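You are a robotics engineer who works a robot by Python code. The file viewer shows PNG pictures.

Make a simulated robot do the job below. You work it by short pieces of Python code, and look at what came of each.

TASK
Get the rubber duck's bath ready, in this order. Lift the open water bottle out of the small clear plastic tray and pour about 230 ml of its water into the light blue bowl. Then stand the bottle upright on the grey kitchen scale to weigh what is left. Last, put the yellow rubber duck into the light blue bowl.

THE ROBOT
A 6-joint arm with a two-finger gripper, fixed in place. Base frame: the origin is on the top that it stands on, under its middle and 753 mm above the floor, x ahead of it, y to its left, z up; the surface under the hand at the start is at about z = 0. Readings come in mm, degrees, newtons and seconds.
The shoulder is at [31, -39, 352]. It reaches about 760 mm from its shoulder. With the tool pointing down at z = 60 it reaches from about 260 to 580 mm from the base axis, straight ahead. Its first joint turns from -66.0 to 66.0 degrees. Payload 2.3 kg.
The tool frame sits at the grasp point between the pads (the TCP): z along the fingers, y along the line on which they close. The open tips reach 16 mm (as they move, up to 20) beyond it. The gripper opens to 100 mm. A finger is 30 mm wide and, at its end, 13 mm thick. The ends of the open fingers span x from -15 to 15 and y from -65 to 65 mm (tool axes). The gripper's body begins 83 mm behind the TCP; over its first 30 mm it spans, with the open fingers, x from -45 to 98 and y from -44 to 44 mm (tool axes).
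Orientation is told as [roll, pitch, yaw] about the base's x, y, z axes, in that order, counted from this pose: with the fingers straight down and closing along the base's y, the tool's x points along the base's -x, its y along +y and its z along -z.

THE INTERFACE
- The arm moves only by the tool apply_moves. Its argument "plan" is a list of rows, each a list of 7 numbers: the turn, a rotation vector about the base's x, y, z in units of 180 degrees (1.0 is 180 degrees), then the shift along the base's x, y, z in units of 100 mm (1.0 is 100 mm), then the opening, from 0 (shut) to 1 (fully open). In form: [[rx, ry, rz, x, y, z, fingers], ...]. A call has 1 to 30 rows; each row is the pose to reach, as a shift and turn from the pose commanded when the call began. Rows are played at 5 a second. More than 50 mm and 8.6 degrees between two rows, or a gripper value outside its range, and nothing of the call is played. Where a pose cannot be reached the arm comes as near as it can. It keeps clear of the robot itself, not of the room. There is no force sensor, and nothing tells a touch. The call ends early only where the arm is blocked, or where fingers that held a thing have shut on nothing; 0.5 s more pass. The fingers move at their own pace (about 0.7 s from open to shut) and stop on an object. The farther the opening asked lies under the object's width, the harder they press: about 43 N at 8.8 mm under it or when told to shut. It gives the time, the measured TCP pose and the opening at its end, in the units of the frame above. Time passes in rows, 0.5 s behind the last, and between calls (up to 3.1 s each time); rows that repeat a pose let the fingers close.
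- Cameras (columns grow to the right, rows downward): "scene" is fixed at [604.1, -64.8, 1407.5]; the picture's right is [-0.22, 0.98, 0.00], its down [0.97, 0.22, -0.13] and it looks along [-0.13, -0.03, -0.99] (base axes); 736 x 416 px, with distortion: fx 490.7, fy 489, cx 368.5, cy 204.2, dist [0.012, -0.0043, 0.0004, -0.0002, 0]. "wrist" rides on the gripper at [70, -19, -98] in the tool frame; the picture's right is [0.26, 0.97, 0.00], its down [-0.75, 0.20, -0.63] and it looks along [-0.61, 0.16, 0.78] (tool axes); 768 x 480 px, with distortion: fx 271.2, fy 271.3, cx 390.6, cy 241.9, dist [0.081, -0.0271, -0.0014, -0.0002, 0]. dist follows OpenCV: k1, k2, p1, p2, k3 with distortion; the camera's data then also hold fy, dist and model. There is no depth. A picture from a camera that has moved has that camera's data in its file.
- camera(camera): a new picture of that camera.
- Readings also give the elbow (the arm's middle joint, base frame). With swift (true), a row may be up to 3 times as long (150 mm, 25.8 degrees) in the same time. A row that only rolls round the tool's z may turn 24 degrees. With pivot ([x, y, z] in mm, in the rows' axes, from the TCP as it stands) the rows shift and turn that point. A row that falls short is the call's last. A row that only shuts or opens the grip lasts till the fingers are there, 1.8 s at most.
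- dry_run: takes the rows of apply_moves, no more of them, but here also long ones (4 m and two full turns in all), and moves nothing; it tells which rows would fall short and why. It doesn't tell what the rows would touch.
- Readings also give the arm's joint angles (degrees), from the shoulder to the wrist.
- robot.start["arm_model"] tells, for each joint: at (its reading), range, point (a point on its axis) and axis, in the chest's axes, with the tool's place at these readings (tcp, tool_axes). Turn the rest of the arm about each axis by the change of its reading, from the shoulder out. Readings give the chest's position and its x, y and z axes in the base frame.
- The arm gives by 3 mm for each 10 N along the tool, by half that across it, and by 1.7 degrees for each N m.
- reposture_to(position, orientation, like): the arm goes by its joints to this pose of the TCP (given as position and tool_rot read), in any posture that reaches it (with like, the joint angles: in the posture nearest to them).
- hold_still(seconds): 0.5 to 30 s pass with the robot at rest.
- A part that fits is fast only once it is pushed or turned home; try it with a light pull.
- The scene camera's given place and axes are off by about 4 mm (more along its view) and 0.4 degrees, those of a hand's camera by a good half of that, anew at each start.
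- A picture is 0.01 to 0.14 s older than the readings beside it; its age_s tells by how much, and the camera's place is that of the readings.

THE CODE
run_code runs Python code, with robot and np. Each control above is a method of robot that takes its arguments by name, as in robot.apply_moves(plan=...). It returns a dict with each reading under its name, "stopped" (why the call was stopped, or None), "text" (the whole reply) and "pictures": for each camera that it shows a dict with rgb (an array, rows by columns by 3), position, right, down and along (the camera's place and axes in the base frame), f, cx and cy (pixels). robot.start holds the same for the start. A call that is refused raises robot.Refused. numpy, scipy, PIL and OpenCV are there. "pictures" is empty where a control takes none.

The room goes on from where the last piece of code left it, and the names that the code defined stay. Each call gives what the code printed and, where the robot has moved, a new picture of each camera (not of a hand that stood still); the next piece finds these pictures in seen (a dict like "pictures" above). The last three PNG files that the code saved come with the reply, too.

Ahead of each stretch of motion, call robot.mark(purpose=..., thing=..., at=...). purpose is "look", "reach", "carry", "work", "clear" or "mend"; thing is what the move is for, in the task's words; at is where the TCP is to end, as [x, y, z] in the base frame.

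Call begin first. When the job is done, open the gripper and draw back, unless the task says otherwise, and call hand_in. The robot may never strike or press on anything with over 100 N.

Request:
begin()

```text
The code runs in /workdir/runs/start0.
clock: 0.0
position: [267.1, -336.8, 385.7]
tool_rot: [-0.1, 0.0, 0.0]
grip_width: 99.8
joint angles: [51.6, 22.2, 0.0, 78.2, 0.0, 79.5, -51.6]
elbow: [117.3, -147.5, 616.1]
chest position: [1.1, 0.3, 352.5]
chest axes: [[1.0, -0.0004, 0.0], [0.0004, 1.0, 0.0], [0.0, 0.0, 1.0]]
at 0 s; pictures: scene, wrist
```

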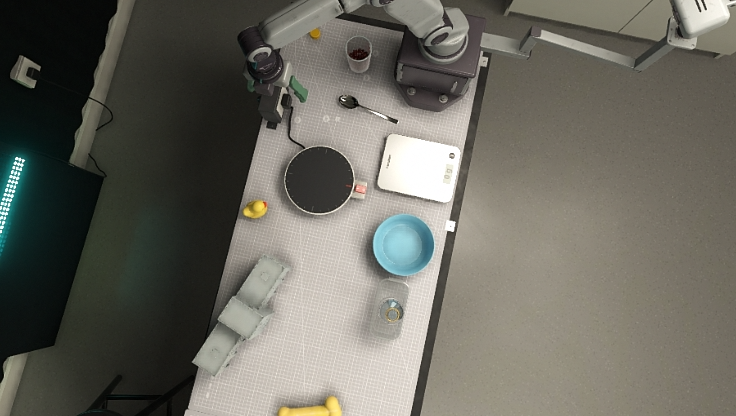

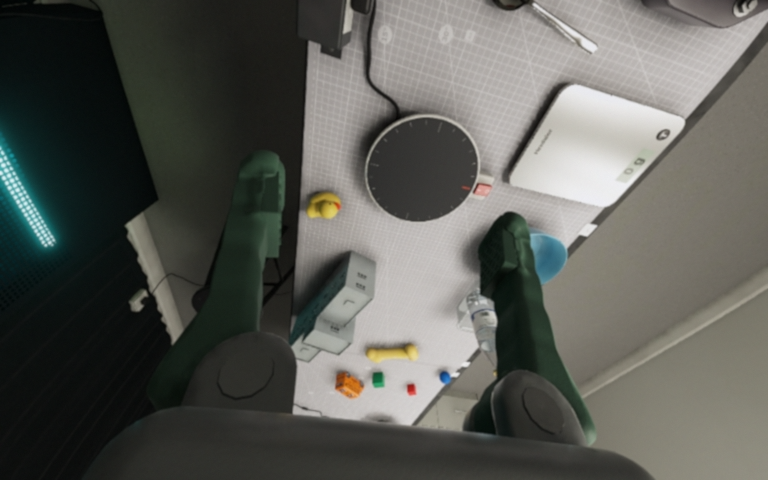

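```python
import cv2, json
from PIL import Image
s=robot.start
for k,v in s.items():
    if k!='pictures': print(k,v)
for c,p in s['pictures'].items():
    print(c,{k:v for k,v in p.items() if k!='rgb'})
def crop(p,box,sc,name):
    im=Image.fromarray(p['rgb'] if isinstance(p,dict) else p).crop(box)
    im=im.resize((im.width*sc,im.height*sc),Image.BICUBIC); im.save(name)
S0=s['pictures']['scene'];W0=s['pictures']['wrist']
crop(S0,(340,120,490,360),5,'a.png')
crop(W0,(420,200,600,400),5,'b.png')
crop(S0,(180,0,520,416),3,'c.png')
```

```text
stopped None
text clock: 0.0
position: [267.1, -336.8, 385.7]
tool_rot: [-0.1, 0.0, 0.0]
grip_width: 99.8
joint angles: [51.6, 22.2, 0.0, 78.2, 0.0, 79.5, -51.6]
elbow: [117.3, -147.5, 616.1]
chest position: [1.1, 0.3, 352.5]
chest axes: [[1.0, -0.0004, 0.0], [0.0004, 1.0, 0.0], [0.0, 0.0, 1.0]]
clock 0.0
position [267.1, -336.8, 385.7]
tool_rot [-0.1, 0.0, 0.0]
grip_width 99.8
joint angles [51.6, 22.2, 0.0, 78.2, 0.0, 79.5, -51.6]
elbow [117.3, -147.5, 616.1]
chest position [1.1, 0.3, 352.5]
chest axes [[1.0, -0.0004, 0.0], [0.0004, 1.0, 0.0], [0.0, 0.0, 1.0]]
arm_model {'at': [51.57, 22.2, 0.0, 78.21, -0.04, 79.48, -51.57], 'range': [[-64.0, 64.0], [-84.0, 118.0], [0.0, 0.0], [2.0, 147.0], [-164.0, 164.0], [-115.0, 115.0], [-172.0, 172.0]], 'point': [[0.0, 0.0, -112.0], [31.1, -39.2, 0.0], [52.0, -65.5, 82.5], [115.8, -146.0, 265.2], [166.3, -209.6, 276.7], [267.3, -336.9, 246.9], [267.4, -337.0, 183.9]], 'axis': [[0.0, 0.0, -1.0], [0.7833, 0.6216, 0.0], [0.0, 0.0, 0.0], [0.7833, 0.6216, 0.0], [0.6114, -0.7705, -0.1807], [0.7833, 0.6217, -0.0006], [0.0007, -0.002, -1.0]], 'slides': [False, False, False, False, False, False, False], 'tcp': [267.5, -337.3, 33.9], 'tool_axes': [[-1.0, -0.0002, -0.0007], [-0.0002, 1.0, -0.002], [0.0007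, -0.002, -1.0]]}
scene {'position': array([ 604.1,  -64.8, 1407.5]), 'right': array([-0.2217,  0.9751,  0.    ]), 'down': array([ 0.967 ,  0.2198, -0.1285]), 'along': array([-0.1253, -0.0285, -0.9917]), 'f': 490.7, 'cx': 368.5, 'cy': 204.2, 'fy': 489.0, 'dist': array([ 0.012 , -0.0043,  0.0004, -0.0002,  0.    ]), 'model': 'radial', 'age_s': 0.015}
wrist {'position': array([ 196.6, -355.8,  482.7]), 'right': array([-0.2577,  0.9662, -0.0032]), 'down': array([0.7508, 0.2024, 0.6287]), 'along': array([ 0.6082,  0.1597, -0.7776]), 'f': 271.2, 'cx': 390.6, 'cy': 241.9, 'fy': 271.3, 'dist': array([ 0.081 , -0.0271, -0.0014, -0.0002,  0.    ]), 'model': 'radial', 'age_s': 0.028}
at 0 s; pictures: a.png, b.png, c.png
```

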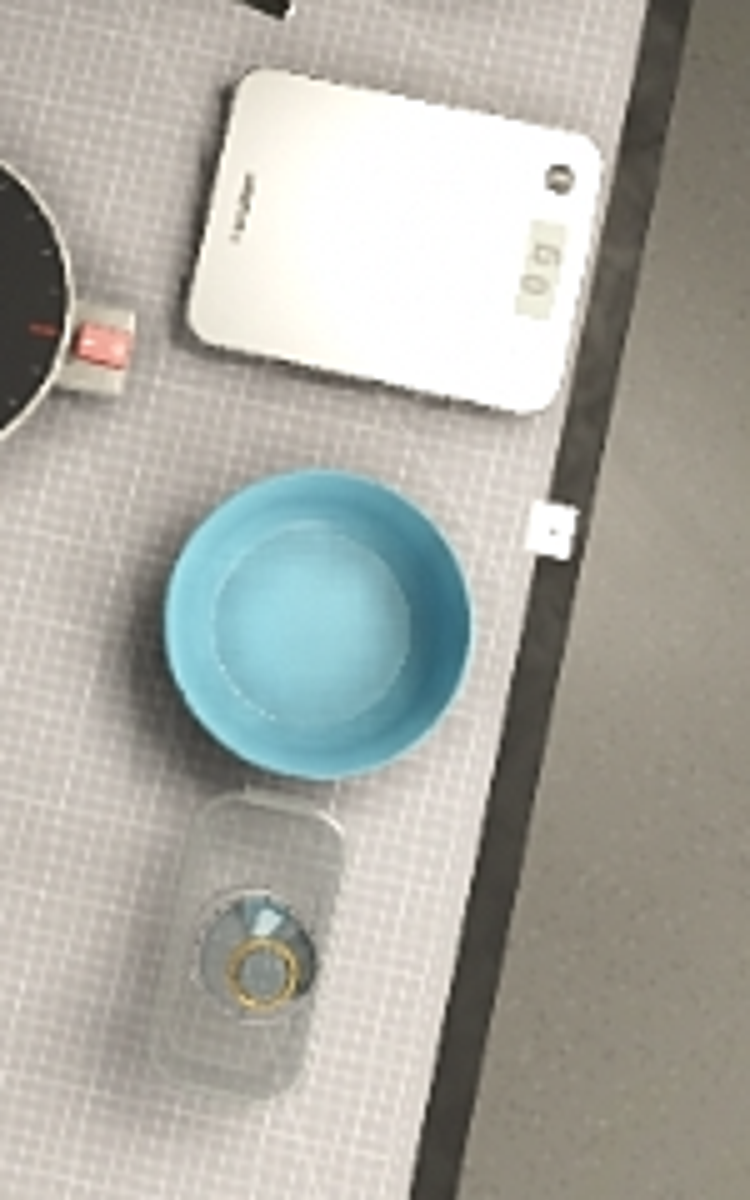

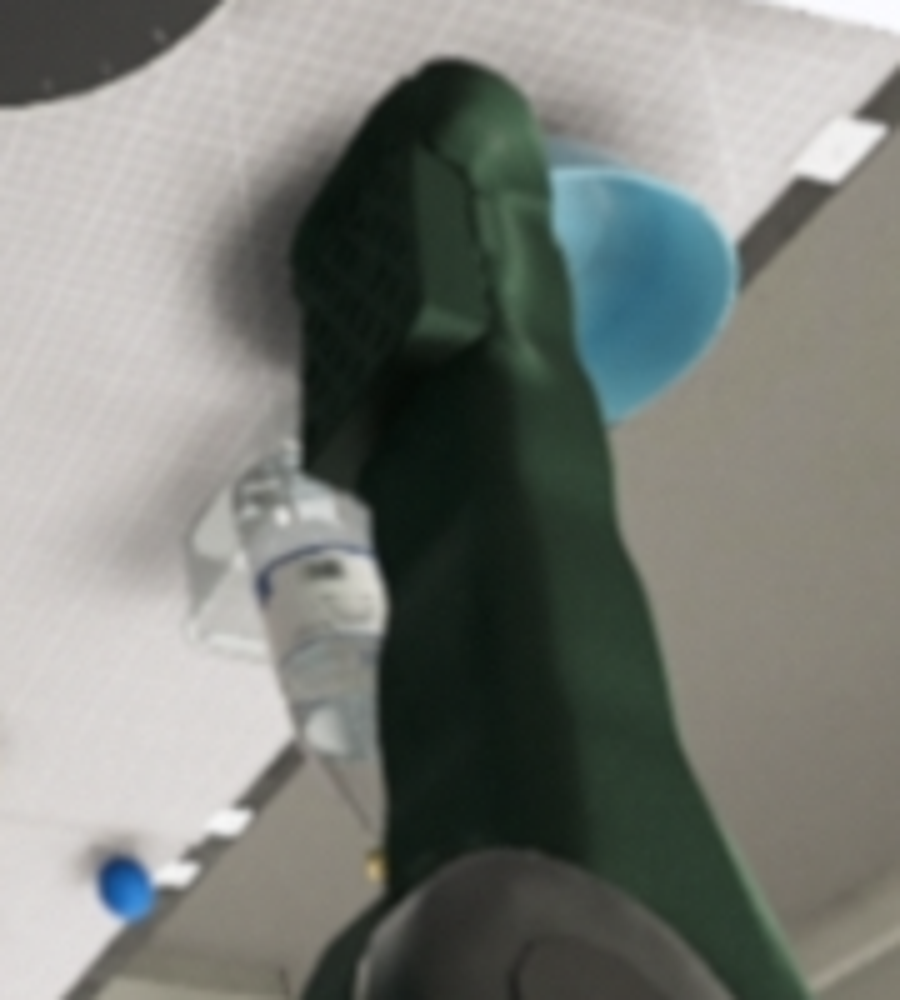

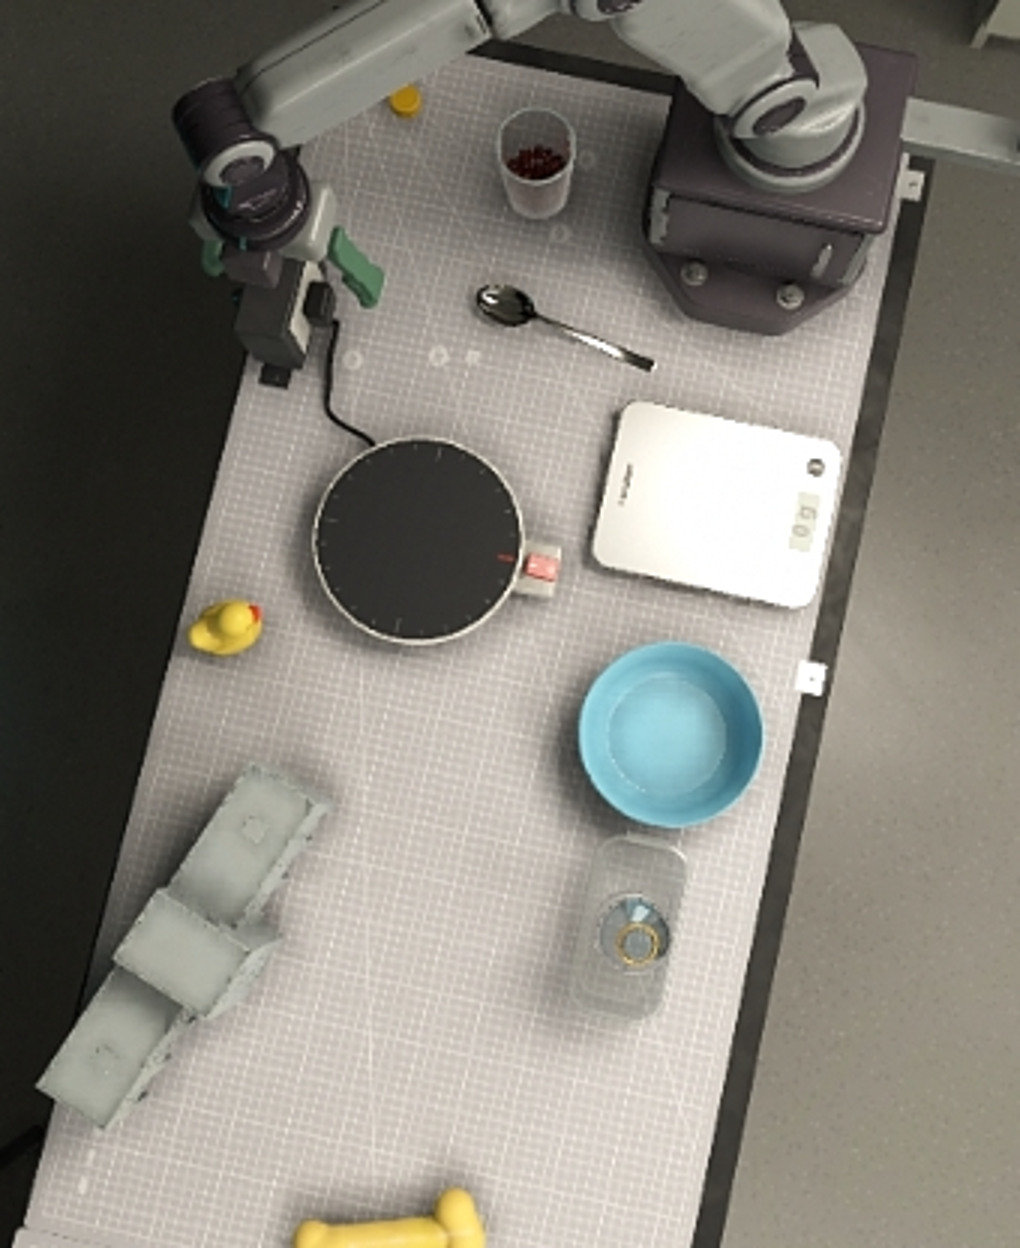

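```python
from scipy.spatial.transform import Rotation as Rot
from scipy.optimize import least_squares
np.set_printoptions(precision=2,suppress=True)
def K(p): return np.array([[p['f'],0,p['cx']],[0,p['fy'],p['cy']],[0,0,1.]])
def CR(p): return np.array([p['right'],p['down'],p['along']],float)
def ray(p,u,v):
    n=cv2.undistortPointsIter(np.array([[[u,v]]],float),K(p),np.array(p['dist'],float),None,None,(3,100,1e-9))[0,0]
    d=CR(p).T@np.array([n[0],n[1],1]); return np.array(p['position'],float),d/np.linalg.norm(d)
def onz(p,u,v,z=0):
    o,d=ray(p,u,v); return o+d*(z-o[2])/d[2]
def proj(p,P):
    P=np.atleast_2d(np.array(P,float)); X=(P-np.array(p['position']))@CR(p).T
    return cv2.projectPoints(X,np.zeros(3),np.zeros(3),K(p),np.array(p['dist'],float))[0][:,0]
def tri(obs):
    A=np.zeros((3,3));b=np.zeros(3);rs=[]
    for p,u,v in obs:
        o,d=ray(p,u,v);M=np.eye(3)-np.outer(d,d);A+=M;b+=M@o;rs.append((o,M))
    X=np.linalg.solve(A,b);return X,[round(float(np.linalg.norm(M@(X-o))),1) for o,M in rs]
print('mouth',[onz(S0,340+263/5-.5,120+973/5-.5,z) for z in (180,200,220,240)])
print('body',[onz(S0,340+258/5-.5,120+955/5-.5,z) for z in (100,130,150)])
print('base',onz(S0,340+255/5-.5,120+950/5-.5,0))
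print('bowl',[onz(S0,340+320/5-.5,120+624/5-.5,z) for z in (0,60,80)], onz(S0,340+165/5-.5,120+624/5-.5,60),onz(S0,340+475/5-.5,120+624/5-.5,60))
for q in [(245,68),(607,140),(545,420),(183,342)]: print('scale',onz(S0,340+q[0]/5-.5,120+q[1]/5-.5,20))
for q in [(205,785),(355,815),(295,1110),(140,1075)]: print('tray',onz(S0,340+q[0]/5-.5,120+q[1]/5-.5,40))
print('duck',onz(S0,256,209,25))
print('button',tri([(S0,340+559/5-.5,120+179/5-.5),(W0,663,134)]))
print('duck head',tri([(S0,180+236/3-.5,620/3-.5),(W0,329,210)]))
print('turntable',tri([(S0,319.5,180),(W0,423,167)]))
crop(W0,(280,160,380,250),8,'a.png')
crop(S0,(230,185,285,235),14,'b.png')
crop(S0,(360,270,420,345),12,'c.png')
```

```text
mouth [array([701.74,  16.66, 180.  ]), array([700.15,  15.33, 200.  ]), array([698.56,  14.01, 220.  ]), array([696.97,  12.68, 240.  ])]
body [array([699.67,  17.43, 100.  ]), array([697.48,  15.55, 130.  ]), array([696.02,  14.29, 150.  ])]
base [704.66  21.48   0.  ]
bowl [array([517.27,  18.14,   0.  ]), array([520.97,  14.61,  60.  ]), array([522.2 ,  13.43,  80.  ])] [539.8 -68.2  60. ] [502.12  97.39  60.  ]
scale [212.06 -94.34  20.  ]
scale [207.61 119.25  20.  ]
scale [376.24 117.29  20.  ]
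scale [377.91 -93.92  20.  ]
tray [620.59 -27.15  40.  ]
tray [618.26  56.92  40.  ]
tray [780.17  58.54  40.  ]
tray [780.75 -27.44  40.  ]
duck [ 513.54 -412.51   25.  ]
button (array([235.1 ,  97.32,  22.23]), [2.0, 2.0])
duck head (array([ 504.2 , -402.92,   32.58]), [3.7, 3.7])
turntable (array([ 385.88, -252.78,    9.79]), [7.2, 7.2])
at 0 s; pictures: a.png, b.png, c.png
```

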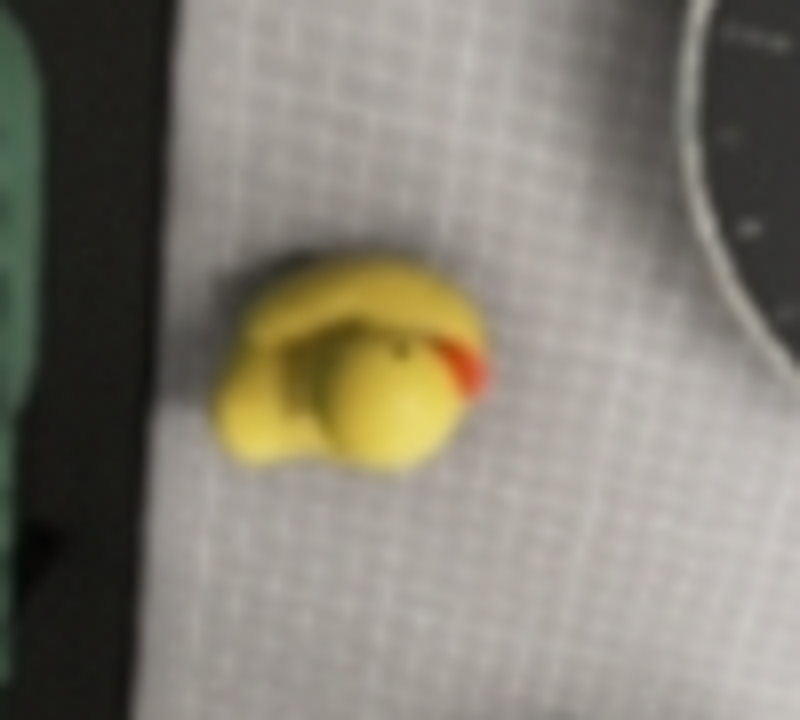

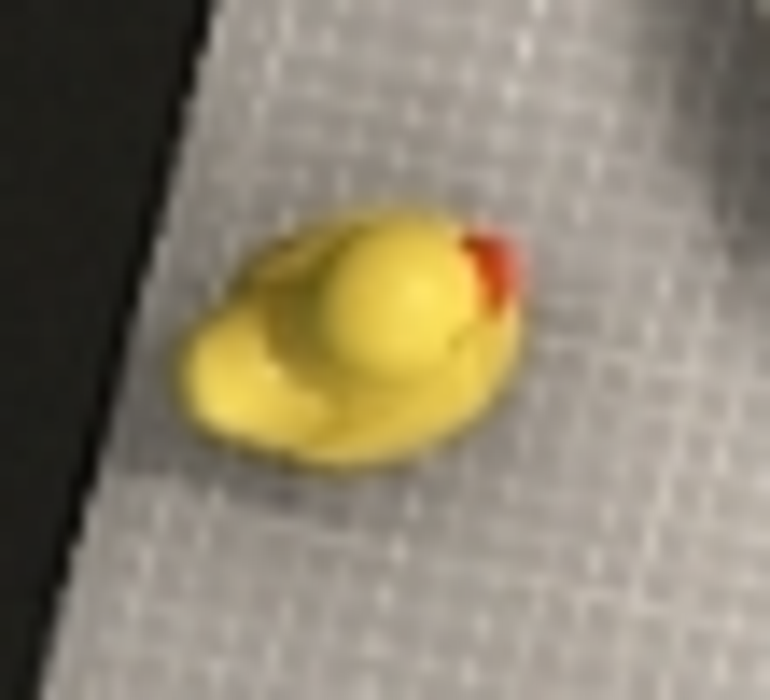

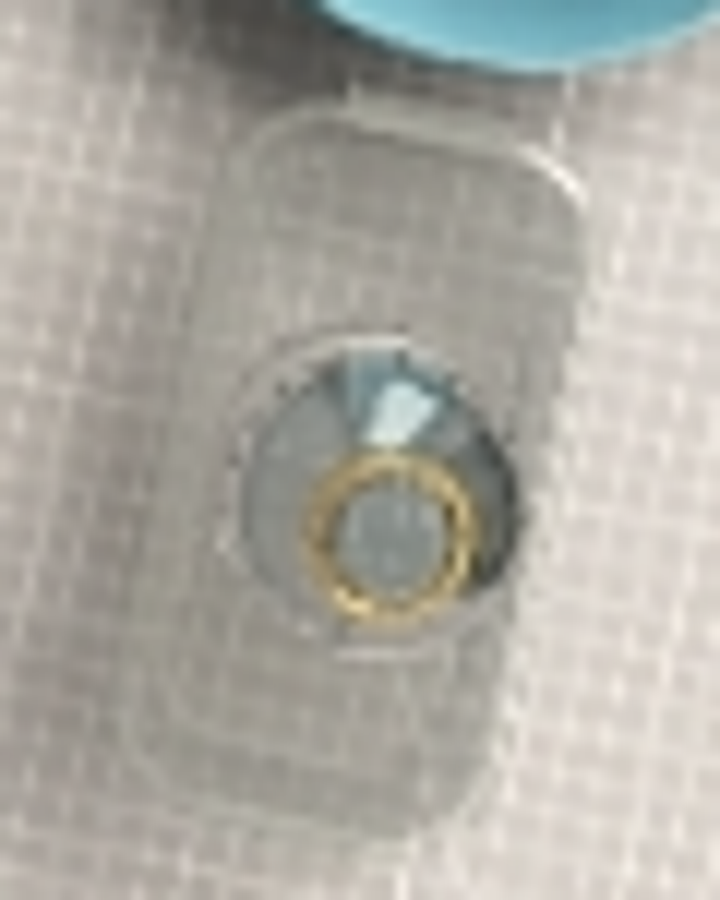

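```python
def onaxis(p,u,v,xy):
    o,d=ray(p,u,v); t=((np.array(xy)-o[:2])@d[:2])/(d[:2]@d[:2]); X=o+t*d
    dd=d[:2]/np.linalg.norm(d[:2]); e=X[:2]-xy
    return X[2], dd[0]*e[1]-dd[1]*e[0]
for n,q in dict(ring=(368,868),sh=(305,750),labtop=(278,665),labbot=(255,590),bot=(235,490)).items():
    print(n,onaxis(W0,420+q[0]/5-.5,200+q[1]/5-.5,(699,14)))
for z in (50,60,70,80,90):
    c=onz(S0,403.5,244.3,z)
    print(z,[round(np.linalg.norm(onz(W0,420+q[0]/5-.5,200+q[1]/5-.5,z)-c),1) for q in [(560,172),(650,178),(738,270),(690,360),(612,422)]])
AM=robot.start['arm_model'];CH=np.array(robot.start['chest position'])
def fk(q,full=False):
    R=np.eye(3);t=np.zeros(3);pts=[]
    for i in range(7):
        p=np.array(AM['point'][i]);a=np.array(AM['axis'][i])
        pts.append(R@p+t+CH)
        if np.linalg.norm(a)<.5: continue
        Ri=Rot.from_rotvec(a/np.linalg.norm(a)*np.radians(q[i]-AM['at'][i])).as_matrix()
        t=t+R@(p-Ri@p);R=R@Ri
    P=R@np.array(AM['tcp'])+t+CH; T=R@np.array(AM['tool_axes']).T
    return (P,T,pts) if full else (P,T)
IDX=[0,1,3,4,5,6]
def ik(P,T,q0):
    def mk(x):
        q=np.zeros(7);q[IDX]=x;return q
    def f(x):
        p,t=fk(mk(x));return np.r_[p-P,200*Rot.from_matrix(t@T.T).as_rotvec()]
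    r=least_squares(f,np.array(q0,float)[IDX]);return mk(r.x),np.linalg.norm(r.fun)
T0=np.diag([-1.,1,-1])
def Rz(a):return Rot.from_euler('z',a,degrees=True).as_matrix()
def Ry(a):return Rot.from_euler('y',a,degrees=True).as_matrix()
def Rx(a):return Rot.from_euler('x',a,degrees=True).as_matrix()
def TT(yaw,down): return Rz(yaw)@Ry(-(90-down))@T0
def Tread(r): return Rot.from_euler('xyz',r['tool_rot'],degrees=True).as_matrix()@T0
from scipy.spatial.transform import Slerp
def chain(wps,q):
    for (Pa,Ta),(Pb,Tb) in zip(wps[:-1],wps[1:]):
        sl=Slerp([0,1],Rot.from_matrix([Ta,Tb]))
        for s_ in np.linspace(0,1,7)[1:]:
            q,e=ik(np.array(Pa)*(1-s_)+np.array(Pb)*s_,sl(s_).as_matrix(),q);print(q.round(0),round(e,1))
        print('--')
    return q
q=chain([((267,-337,386),T0),((520,-60,230),TT(20,38)),((699,14,130),TT(15,30)),((699,14,210),TT(15,30)),((530,-130,190),TT(10,30)),((521,-110,125),Rz(10)@Rx(-88)@TT(0,30)),((500,-130,190),TT(20,30)),((293,0,152),TT(80,30))],robot.start['joint angles'])
```

```text
ring (np.float64(199.87038148146087), np.float64(-12.717784389879597))
sh (np.float64(145.7307093469966), np.float64(-24.476938681722316))
labtop (np.float64(102.31211806892878), np.float64(-25.898114801755007))
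labbot (np.float64(59.62829807222431), np.float64(-26.948126559233735))
bot (np.float64(-3.754098239493203), np.float64(-23.14907350735556))
50 [np.float64(79.2), np.float64(84.0), np.float64(91.9), np.float64(91.3), np.float64(94.1)]
60 [np.float64(87.4), np.float64(89.1), np.float64(88.2), np.float64(81.6), np.float64(81.1)]
70 [np.float64(95.9), np.float64(95.1), np.float64(86.0), np.float64(72.8), np.float64(68.4)]
80 [np.float64(104.7), np.float64(101.8), np.float64(85.4), np.float64(65.5), np.float64(55.9)]
90 [np.float64(113.6), np.float64(109.1), np.float64(86.5), np.float64(60.1), np.float64(44.1)]
[ 47.  18.   0.  91.   8.  66. -53.] 0.0
[ 42.  17.   0. 101.  18.  53. -58.] 0.0
[ 36.  18.   0. 110.  32.  40. -69.] 0.0
[ 30.  22.   0. 115.  57.  30. -91.] 0.0
[  24.   29.    0.  118.   94.   28. -126.] 0.0
[  18.   38.    0.  117.  122.   35. -153.] 0.0
--
[  15.   44.    0.  111.  128.   35. -155.] 0.0
[  12.   49.    0.  104.  132.   34. -156.] 0.0
[  10.   55.    0.   97.  135.   33. -156.] 0.0
[   8.   61.    0.   88.  138.   31. -156.] 0.0
[   6.   68.    0.   77.  139.   28. -154.] 0.0
[   4.   75.    0.   65.  137.   24. -149.] 0.0
--
[   4.   73.    0.   66.  136.   24. -148.] 0.0
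[   4.   71.    0.   67.  135.   23. -147.] 0.0
[   4.   69.    0.   68.  133.   22. -145.] 0.0
[   4.   67.    0.   69.  131.   22. -143.] 0.0
[   4.   65.    0.   70.  129.   21. -140.] 0.0
[   4.   63.    0.   70.  126.   20. -137.] 0.0
--
[   6.   59.    0.   81.  135.   25. -148.] 0.0
[   9.   56.    0.   90.  139.   31. -155.] 0.0
[  13.   54.    0.   98.  140.   35. -159.] 0.0
[  16.   52.    0.  104.  141.   40. -163.] 0.0
[  21.   51.    0.  110.  140.   44. -166.] 0.0
[  25.   50.    0.  115.  138.   48. -168.] 0.0
--
[  21.   51.    0.  119.  154.   52. -192.] 0.0
[  17.   55.    0.  121.  168.   60. -212.] 0.0
[  14.   60.    0.  122.  178.   71. -228.] 0.0
[  10.   67.    0.  120.  186.   82. -242.] 0.0
[   8.   74.    0.  116.  191.   92. -254.] 0.0
[   7.   81.    0.  111.  194.  101. -265.] 0.0
--
[   9.   73.    0.  118.  188.   92. -254.] 0.0
[  13.   66.    0.  123.  181.   82. -243.] 0.0
[  17.   59.    0.  125.  170.   70. -230.] 0.0
[  22.   53.    0.  124.  157.   60. -212.] 0.0
[  26.   50.    0.  121.  140.   53. -190.] 0.0
[  31.   50.    0.  116.  121.   52. -166.] 0.0
--
[  33.   50.    0.  119.  110.   56. -168.] 0.0
[  35.   51.    0.  122.  100.   58. -171.] 0.0
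[  37.   51.    0.  124.   90.   60. -174.] 0.0
[  37.   52.    0.  125.   82.   60. -177.] 0.0
[  37.   54.    0.  127.   74.   60. -181.] 0.0
[  35.   55.    0.  129.   67.   58. -184.] 0.0
--
at 0 s; pictures: none, as the robot has not moved
```

```python
Pv=np.array([582,-28,172.]);Tv=TT(20,34)
qv,e=ik(Pv,Tv,[12,50,0,105,-48,-34,24]);print(qv,e)
q0=np.array(robot.start['joint angles'])
for s_ in np.linspace(0,1,11):
    P,T,pts=fk(q0*(1-s_)+qv*s_,True);print(P.round(0),(P+T@[98,0,-83]).round(0),pts[5].round(0))
print(Rot.from_matrix(Tv@T0.T).as_euler('xyz',degrees=True))
help(robot.reposture_to)
```

```text
[ 12.08  54.22   0.   102.98 -45.62 -38.03  19.52] 3.7617115564025567e-13
[ 269. -337.  386.] [ 170. -337.  469.] [ 268. -337.  599.]
[ 303. -354.  356.] [ 203. -340.  436.] [ 299. -326.  567.]
[ 341. -363.  329.] [ 238. -340.  402.] [ 327. -311.  535.]
[ 383. -363.  304.] [ 274. -335.  367.] [ 352. -291.  502.]
[ 427. -351.  281.] [ 311. -325.  331.] [ 374. -268.  470.]
[ 471. -326.  259.] [ 349. -307.  294.] [ 392. -242.  438.]
[ 513. -288.  238.] [ 386. -279.  259.] [ 406. -214.  406.]
[ 548. -236.  218.] [ 420. -241.  224.] [ 415. -183.  376.]
[ 573. -174.  200.] [ 446. -193.  191.] [ 420. -152.  346.]
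[ 585. -103.  184.] [ 463. -135.  161.] [ 420. -120.  318.]
[582. -28. 172.] [466. -70. 137.] [416. -88. 291.]
[  0. -56.  20.]
Help on function call in module __main__:

call(**given)
at 0 s; pictures: none, as the robot has not moved
```

```python
robot.mark(purpose="reach",thing="open water bottle",at=[699,14,115])
r=robot.reposture_to(position=Pv.tolist(),orientation=[0,-56,20],like=qv.round(1).tolist())
print(r['text'])
```

```text
clock: 3.8
position: [581.6, -27.9, 172.2]
tool_rot: [0.1, -56.1, 19.9]
grip_width: 99.8
joint angles: [12.0, 54.2, 0.0, 102.8, -45.5, -38.0, 19.6]
elbow: [299.9, -62.9, 505.0]
chest position: [1.1, 0.3, 352.5]
chest axes: [[1.0, 0.0, 0.0], [0.0, 1.0, 0.0], [0.0, 0.0, 1.0]]
at 4 s; pictures: scene, wrist
```

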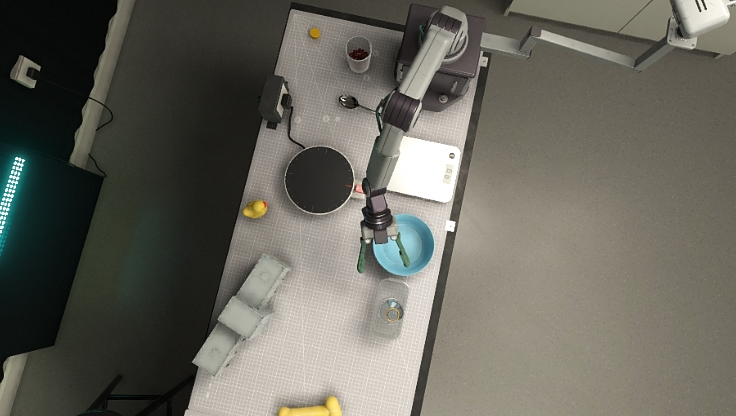

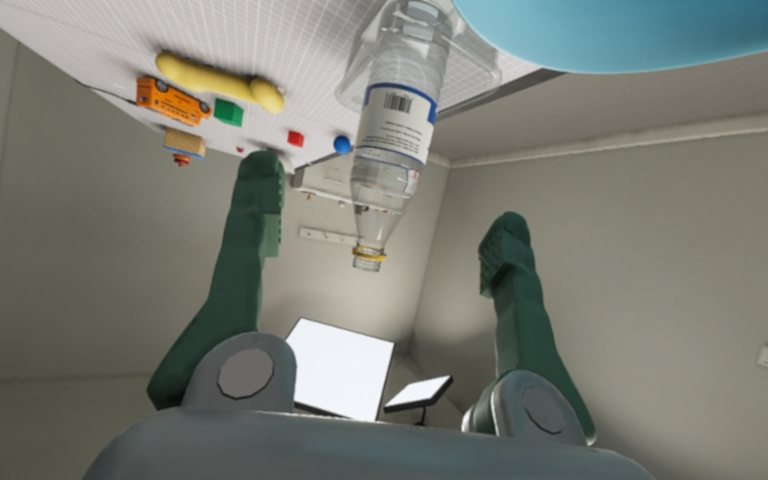

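```python
W1=seen['wrist'];S1=seen['scene']
print({k:v for k,v in W1.items() if k!='rgb'})
print('ring',tri([(W1,369,254),(S0,360+393/12-.5,270+540/12-.5)]))
def rect(p,O,up,xr,zr,sc,name=None,grid=10):
    O=np.array(O,float);up=np.array(up,float);v=O-np.array(p['position']);v-=up*(v@up);v/=np.linalg.norm(v)
    rt=np.cross(v,up)
    xs=np.arange(xr[0],xr[1],1/sc);zs=np.arange(zr[1],zr[0],-1/sc)
    X,Z=np.meshgrid(xs,zs);P=O+X[...,None]*rt+Z[...,None]*up
    uv=fproj(p,P).astype(np.float32)
    im=cv2.remap(p['rgb'],uv[...,0],uv[...,1],cv2.INTER_CUBIC)
    for z in range(int(np.ceil(zr[0]/grid))*grid,zr[1],grid):
        y=int((zr[1]-z)*sc);cv2.line(im,(0,y),(14,y),(255,0,0),1);cv2.line(im,(im.shape[1]-14,y),(im.shape[1],y),(255,0,0),1);cv2.putText(im,str(z),(16,y+4),0,.4,(255,0,0),1)
    for x in range(int(np.ceil(xr[0]/grid))*grid,xr[1],grid):
        xx=int((x-xr[0])*sc);cv2.line(im,(xx,0),(xx,12),(255,0,0),1);cv2.putText(im,str(x),(xx-8,24),0,.4,(255,0,0),1)
    if name: Image.fromarray(im).save(name)
    return im
def fproj(p,P):
    X=(P-np.array(p['position']))@CR(p).T;x=X[...,0]/X[...,2];y=X[...,1]/X[...,2]
    k1,k2,p1,p2,k3=p['dist'];r2=x*x+y*y;f=1+k1*r2+k2*r2*r2+k3*r2**3
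    return np.stack([p['f']*(x*f+2*p1*x*y+p2*(r2+2*x*x))+p['cx'],p['fy']*(y*f+p1*(r2+2*y*y)+2*p2*x*y)+p['cy']],-1)
rect(W1,(699,14,0),(0,0,1),(-70,70),(-20,240),5,'a.png')
crop(W1,(330,120,450,285),8,'b.png')
crop(W1,(320,0,520,150),6,'c.png')
```

```text
{'position': array([474.7, -86.2, 167.9]), 'right': array([-0.46,  0.86, -0.21]), 'down': array([-0.17,  0.15,  0.97]), 'along': array([0.87, 0.49, 0.07]), 'f': 271.2, 'cx': 390.6, 'cy': 241.9, 'fy': 271.3, 'dist': array([ 0.08, -0.03, -0.  , -0.  ,  0.  ]), 'model': 'radial', 'age_s': 0.047}
ring (array([699.86,  18.04, 201.04]), [2.5, 2.5])
at 4 s; pictures: a.png, b.png, c.png
```

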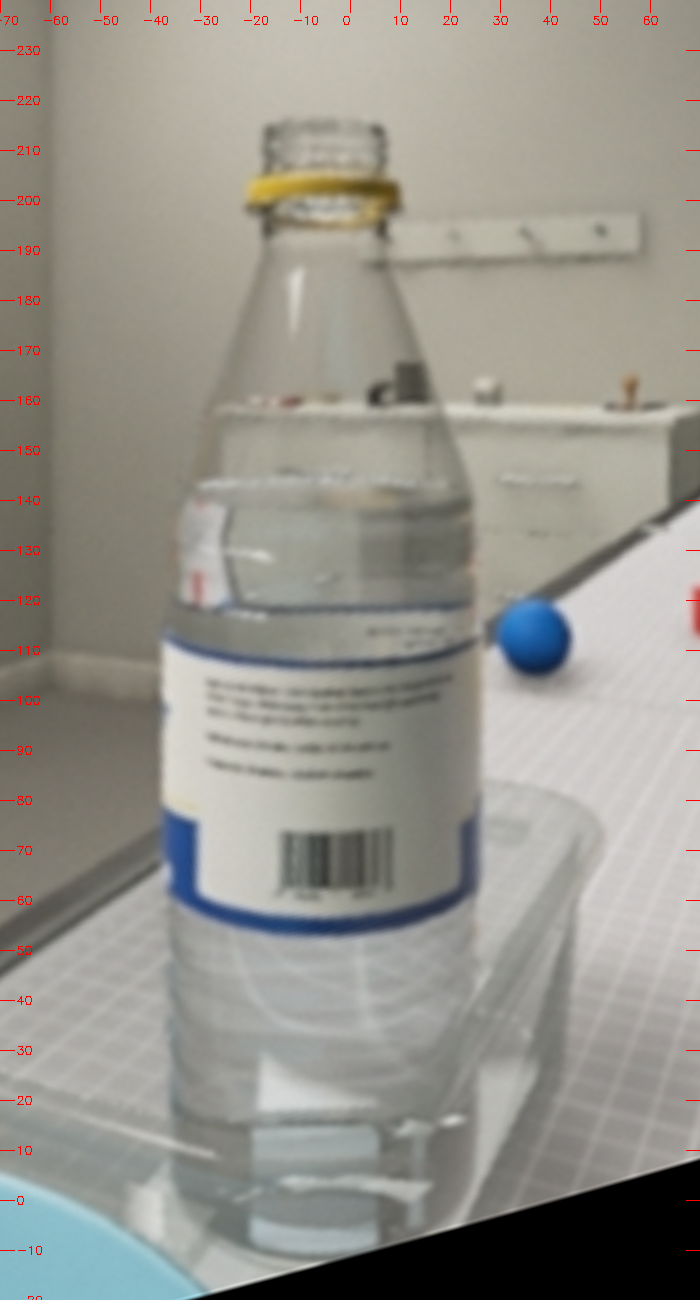

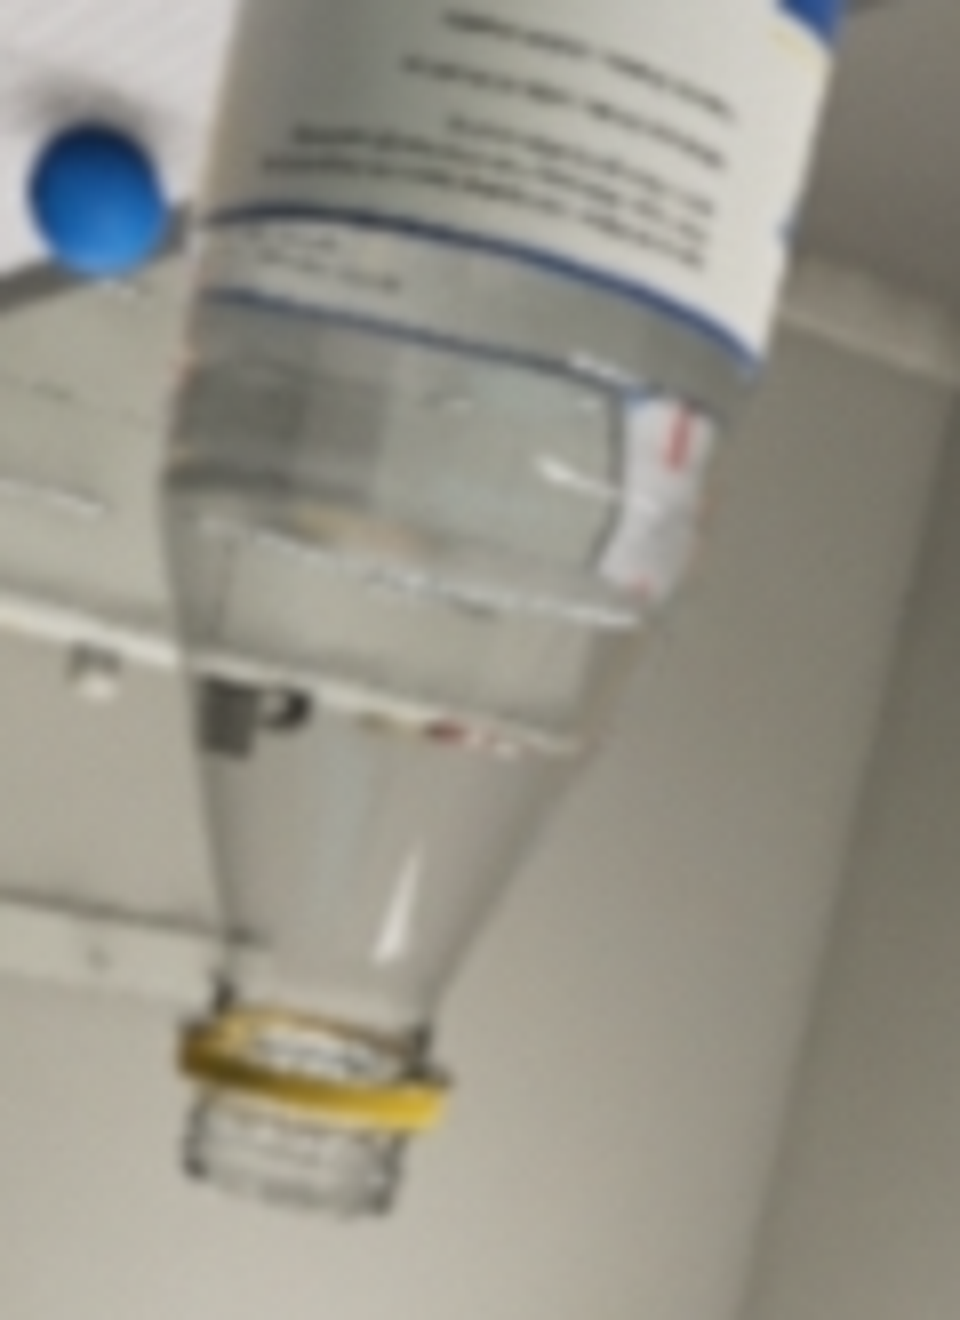

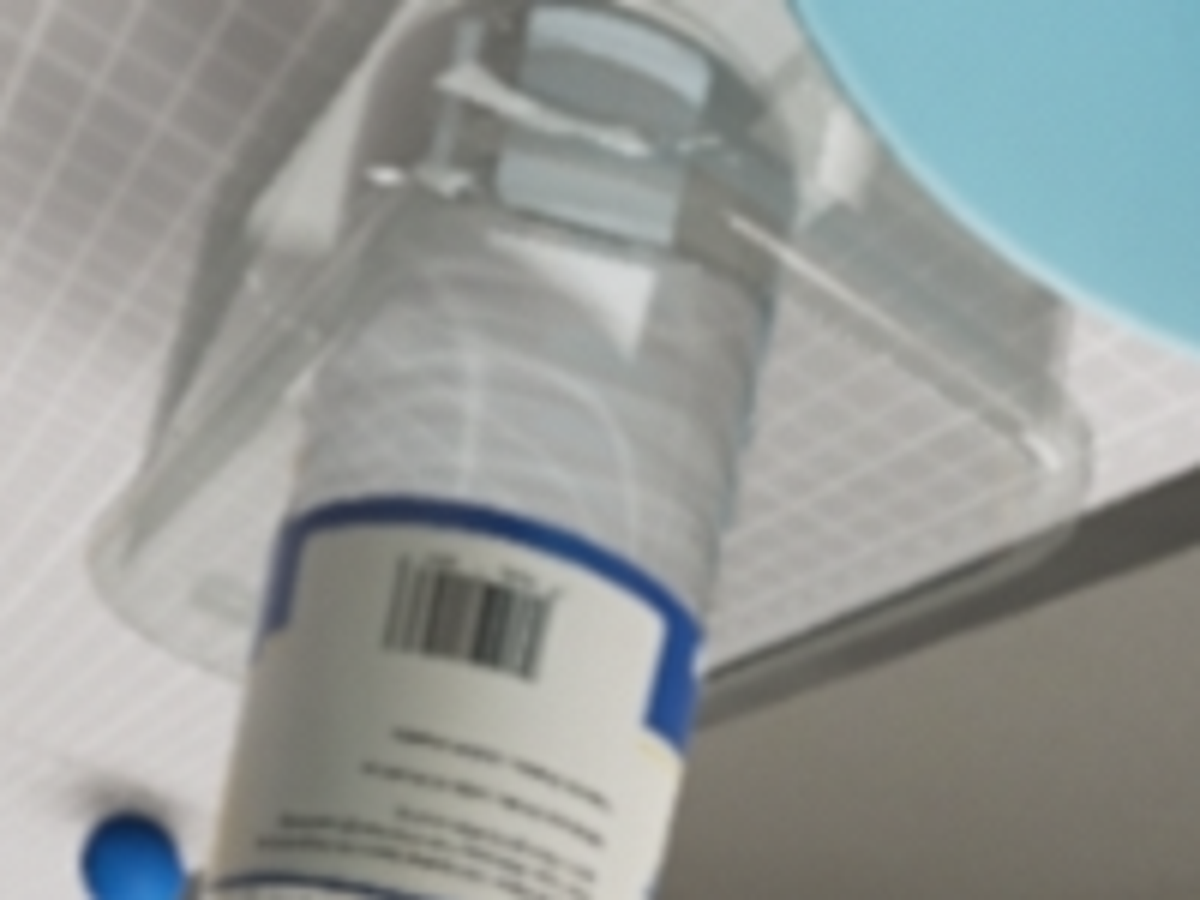

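```python
def bluemask(p):
    a=p['rgb'].astype(int);return ((a[...,2]-a[...,0])>22)&(a[...,1]-a[...,0]>14)&(a[...,2]>90)
def contour(m,seed):
    n,l=cv2.connectedComponents(m.astype(np.uint8));mm=(l==l[seed[1],seed[0]]).astype(np.uint8)
    return max(cv2.findContours(mm,cv2.RETR_EXTERNAL,cv2.CHAIN_APPROX_NONE)[0],key=len)[:,0].astype(float)
cS=contour(bluemask(S0),(403,244));c0=contour(bluemask(W0),(550,255));c1=contour(bluemask(W1),(600,30))
c0=c0[(c0[:,0]>548)]+[.5,0];c1=c1[(c1[:,1]>3)&(c1[:,0]<764)]+[0,.5]
PS=np.array([onz(S0,*c,60) for c in cS])
f=least_squares(lambda x:np.hypot(*(PS[:,:2]-x[:2]).T)-x[2],[521,14,85]);print('scene',f.x)
def res(x):
    return np.r_[[np.hypot(*(onz(W0,*c,x[2])[:2]-x[:2]))-x[3] for c in c0[::2]],[np.hypot(*(onz(W1,*c,x[2])[:2]-x[:2]))-x[3] for c in c1[::6]]]
g=least_squares(res,[521,14,60,85]);print('wrist',g.x,np.std(g.fun))
print('tray far corner',[onz(W1,320+90/6,560/6,z) for z in (40,50,60)],[onz(W1,320+1090/6,460/6,z) for z in (40,50,60)])
im=cv2.resize(S1['rgb'][190:290,340:440],None,fx=10,fy=10,interpolation=cv2.INTER_CUBIC)
T=Tread(r)
for pt in [(0,57,16),(0,-57,16),(0,50,0),(0,-50,0),(-45,44,-83),(-45,-44,-83),(0,0,-213),(70,-19,-98)]:
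    u=(proj(S1,np.array(r['position'])+T@pt)[0]-[340,190]+.5)*10;cv2.circle(im,tuple(u.astype(int).tolist()),4,(255,0,0),-1)
Image.fromarray(im).save('a.png')
q=chain([(Pv,Tv),((699,20,100),TT(22,40)),((699,20,185),TT(22,40)),((540,-130,185),TT(10,40)),((521,-110,122),Rz(10)@Rx(-89)@TT(0,40)),((470,-130,185),TT(25,40)),((293,0,122),TT(75,40))],r['joint angles'])
```

```text
scene [520.9   13.56  83.96]
wrist [510.13   6.3   69.43  83.55] 0.9957282470148753
tray far corner [array([807.27, -11.75,  40.  ]), array([781.27, -17.57,  50.  ]), array([755.26, -23.39,  60.  ])] [array([646.21,  75.5 ,  40.  ]), array([632.8 ,  62.85,  50.  ]), array([619.39,  50.21,  60.  ])]
[ 11.  58.   0.  97. -48. -35.  23.] 0.0
[  9.  61.   0.  89. -51. -31.  28.] 0.0
[  8.  65.   0.  82. -56. -28.  35.] 0.0
[  7.  69.   0.  73. -64. -24.  44.] 0.0
[  5.  74.   0.  63. -77. -21.  58.] 0.0
[  4.  80.   0.  50. -96. -20.  79.] 0.0
--
[  4.  78.   0.  52. -98. -20.  81.] 0.0
[   4.   76.    0.   54. -100.  -20.   83.] 0.0
[   4.   74.    0.   55. -102.  -20.   85.] 0.0
[   4.   72.    0.   56. -105.  -21.   88.] 0.0
[   4.   70.    0.   57. -108.  -21.   91.] 0.0
[   4.   68.    0.   58. -111.  -21.   94.] 0.0
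--
[  7.  62.   0.  70. -92. -20.  74.] 0.0
[  9.  58.   0.  80. -76. -21.  57.] 0.0
[ 12.  55.   0.  89. -66. -23.  45.] 0.0
[ 15.  52.   0.  96. -59. -26.  36.] 0.0
[ 19.  50.   0. 103. -54. -29.  29.] 0.0
[ 23.  48.   0. 108. -52. -32.  25.] 0.0
--
[ 18.  48.   0. 114. -22. -35. -11.] 0.0
[ 13.  52.   0. 118.  -1. -45. -36.] 0.0
[  9.  57.   0. 119.  12. -59. -53.] 0.0
[  5.  65.   0. 118.  21. -73. -65.] 0.0
[  2.  73.   0. 114.  26. -86. -75.] 0.0
[  1.  82.   0. 107.  30. -97. -85.] 0.0
--
[  3.  72.   0. 117.  23. -88. -75.] 0.0
[  8.  63.   0. 124.  13. -76. -66.] 0.0
[ 14.  55.   0. 128.   0. -62. -54.] 0.0
[ 20.  48.   0. 127. -18. -49. -36.] 0.0
[ 26.  45.   0. 123. -44. -41.  -9.] 0.0
[ 32.  45.   0. 117. -73. -42.  23.] 0.0
--
[ 33.  46.   0. 121. -78. -46.  17.] 0.0
[ 34.  47.   0. 124. -84. -48.  12.] 0.0
[ 35.  48.   0. 127. -89. -50.   6.] 0.0
[ 35.  50.   0. 130. -93. -50.   0.] 0.0
[ 34.  52.   0. 132. -97. -49.  -5.] 0.0
[  32.   55.    0.  134. -100.  -48.  -11.] 0.0
--
at 4 s; pictures: a.png
```

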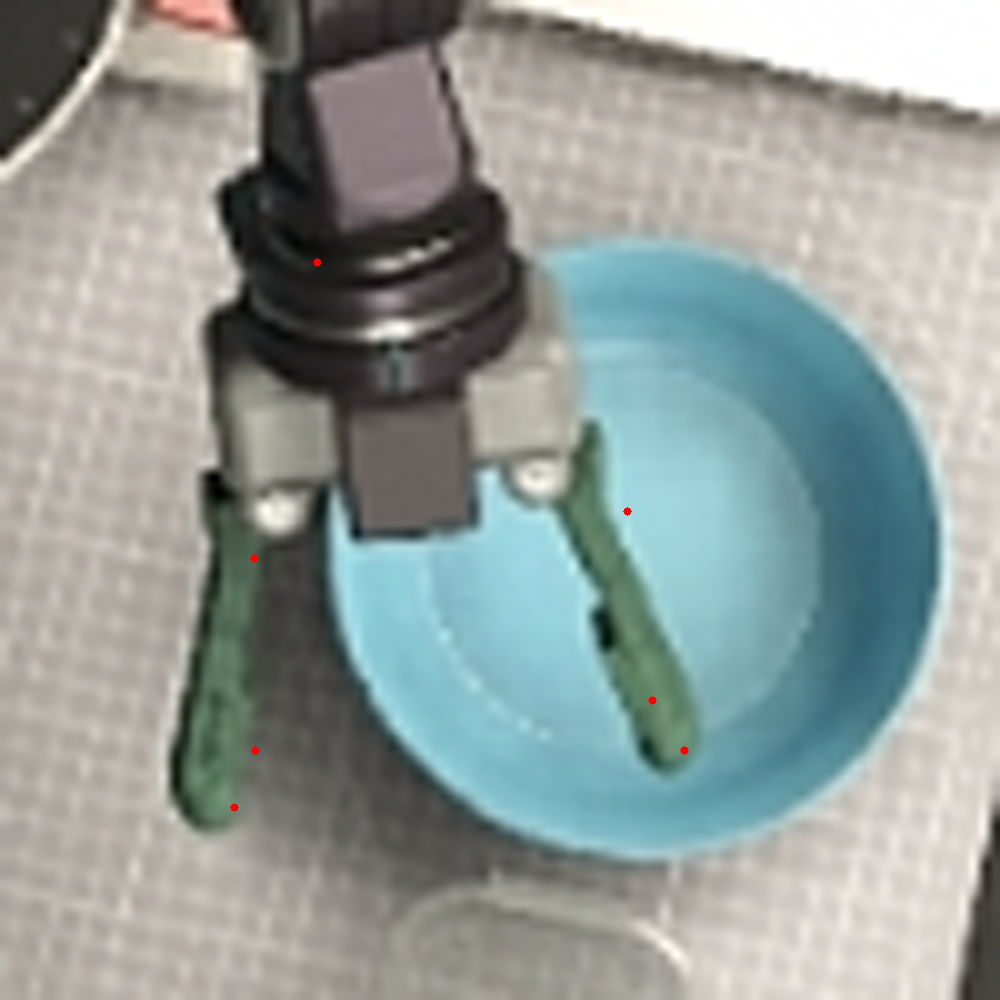

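```python
print('bowl z',least_squares(lambda x:res([517,18.5,x[0],85.2]),[60]).x)
from scipy.interpolate import CubicSpline, PchipInterpolator
cmdP=Pv.copy();cmdT=Tv.copy()
def mkrows(poses):
    return [[*(Rot.from_matrix(T@cmdT.T).as_rotvec()/np.pi).tolist(),*((np.array(P)-cmdP)/100).tolist(),float(g)] for P,T,g in poses]
def play(poses):
    global cmdP,cmdT
    r=robot.apply_moves(plan=mkrows(poses));cmdP=np.array(poses[-1][0],float);cmdT=poses[-1][1].copy()
    print(r['clock'],r['position'],r['tool_rot'],r['grip_width'],r['joint angles'],r['stopped'],'cmd',cmdP,Rot.from_matrix(cmdT@T0.T).as_euler('xyz',degrees=True),list(r['pictures']));return r
def ease(n):
    t=np.arange(1,n+1)/n;return t*t*(3-2*t)
def line(P,T,n,g):
    sl=Slerp([0,1],Rot.from_matrix([cmdT,T]))
    return [(cmdP*(1-s)+np.array(P)*s,sl(s).as_matrix(),g) for s in ease(n)]
Pg=np.array([697,19,101.]);Tg=TT(22,40)
ps=line(Pg,Tg,9,1)
print(robot.dry_run(plan=mkrows(ps))['text'])
robot.mark(purpose="reach",thing="open water bottle",at=Pg.tolist())
r=play(ps)
```

```text
bowl z [60.86]
every row is in reach
6.0 [697.6, 18.1, 100.4] [0.0, -50.1, 21.9] 99.8 [4.5, 80.2, 0.0, 50.8, -95.6, -20.1, 78.2] None cmd [697.  19. 101.] [ -0. -50.  22.] []
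at 6 s; pictures: scene, wrist
```

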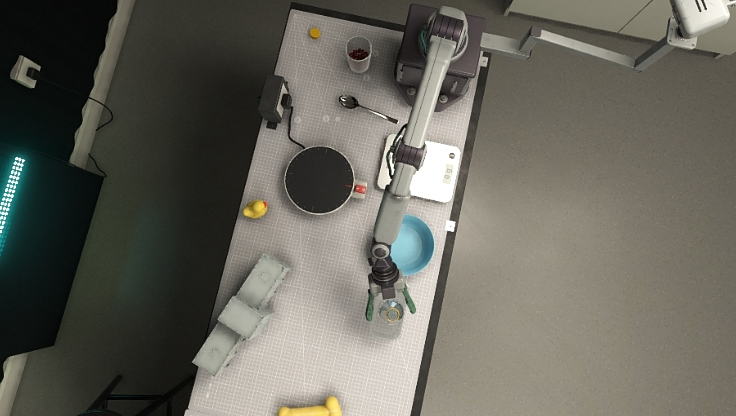

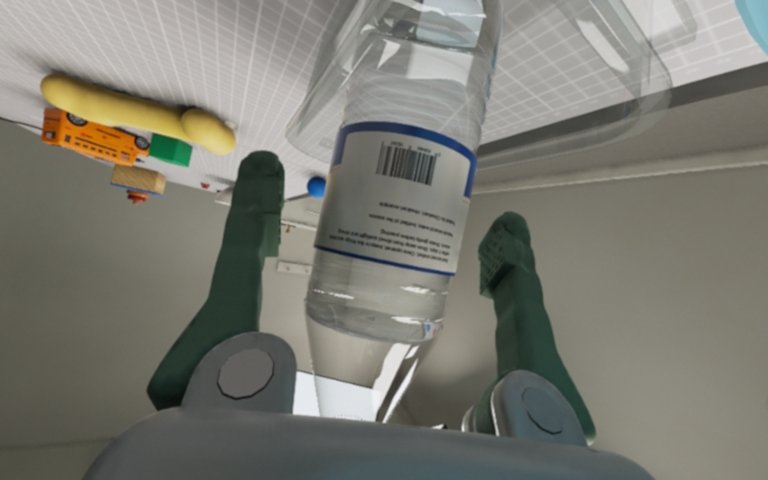

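```python
W2=seen['wrist'];S2=seen['scene'];print(W2['position'])
a=rect(W2,(697,19,0),(0,0,1),(-50,50),(-20,190),7,'a.png')
b=rect(W1,(697,19,0),(0,0,1),(-50,50),(-20,190),7)
Image.fromarray(np.hstack([a,b])).save('a.png')
rect(W2,(697,19,0),(0,0,1),(-45,45),(100,185),14,'b.png')
rect(W1,(697,19,0),(0,0,1),(-45,45),(125,225),12,'c.png');
```

```text
[592.1 -43.7 109.7]
at 6 s; pictures: a.png, b.png, c.png
```

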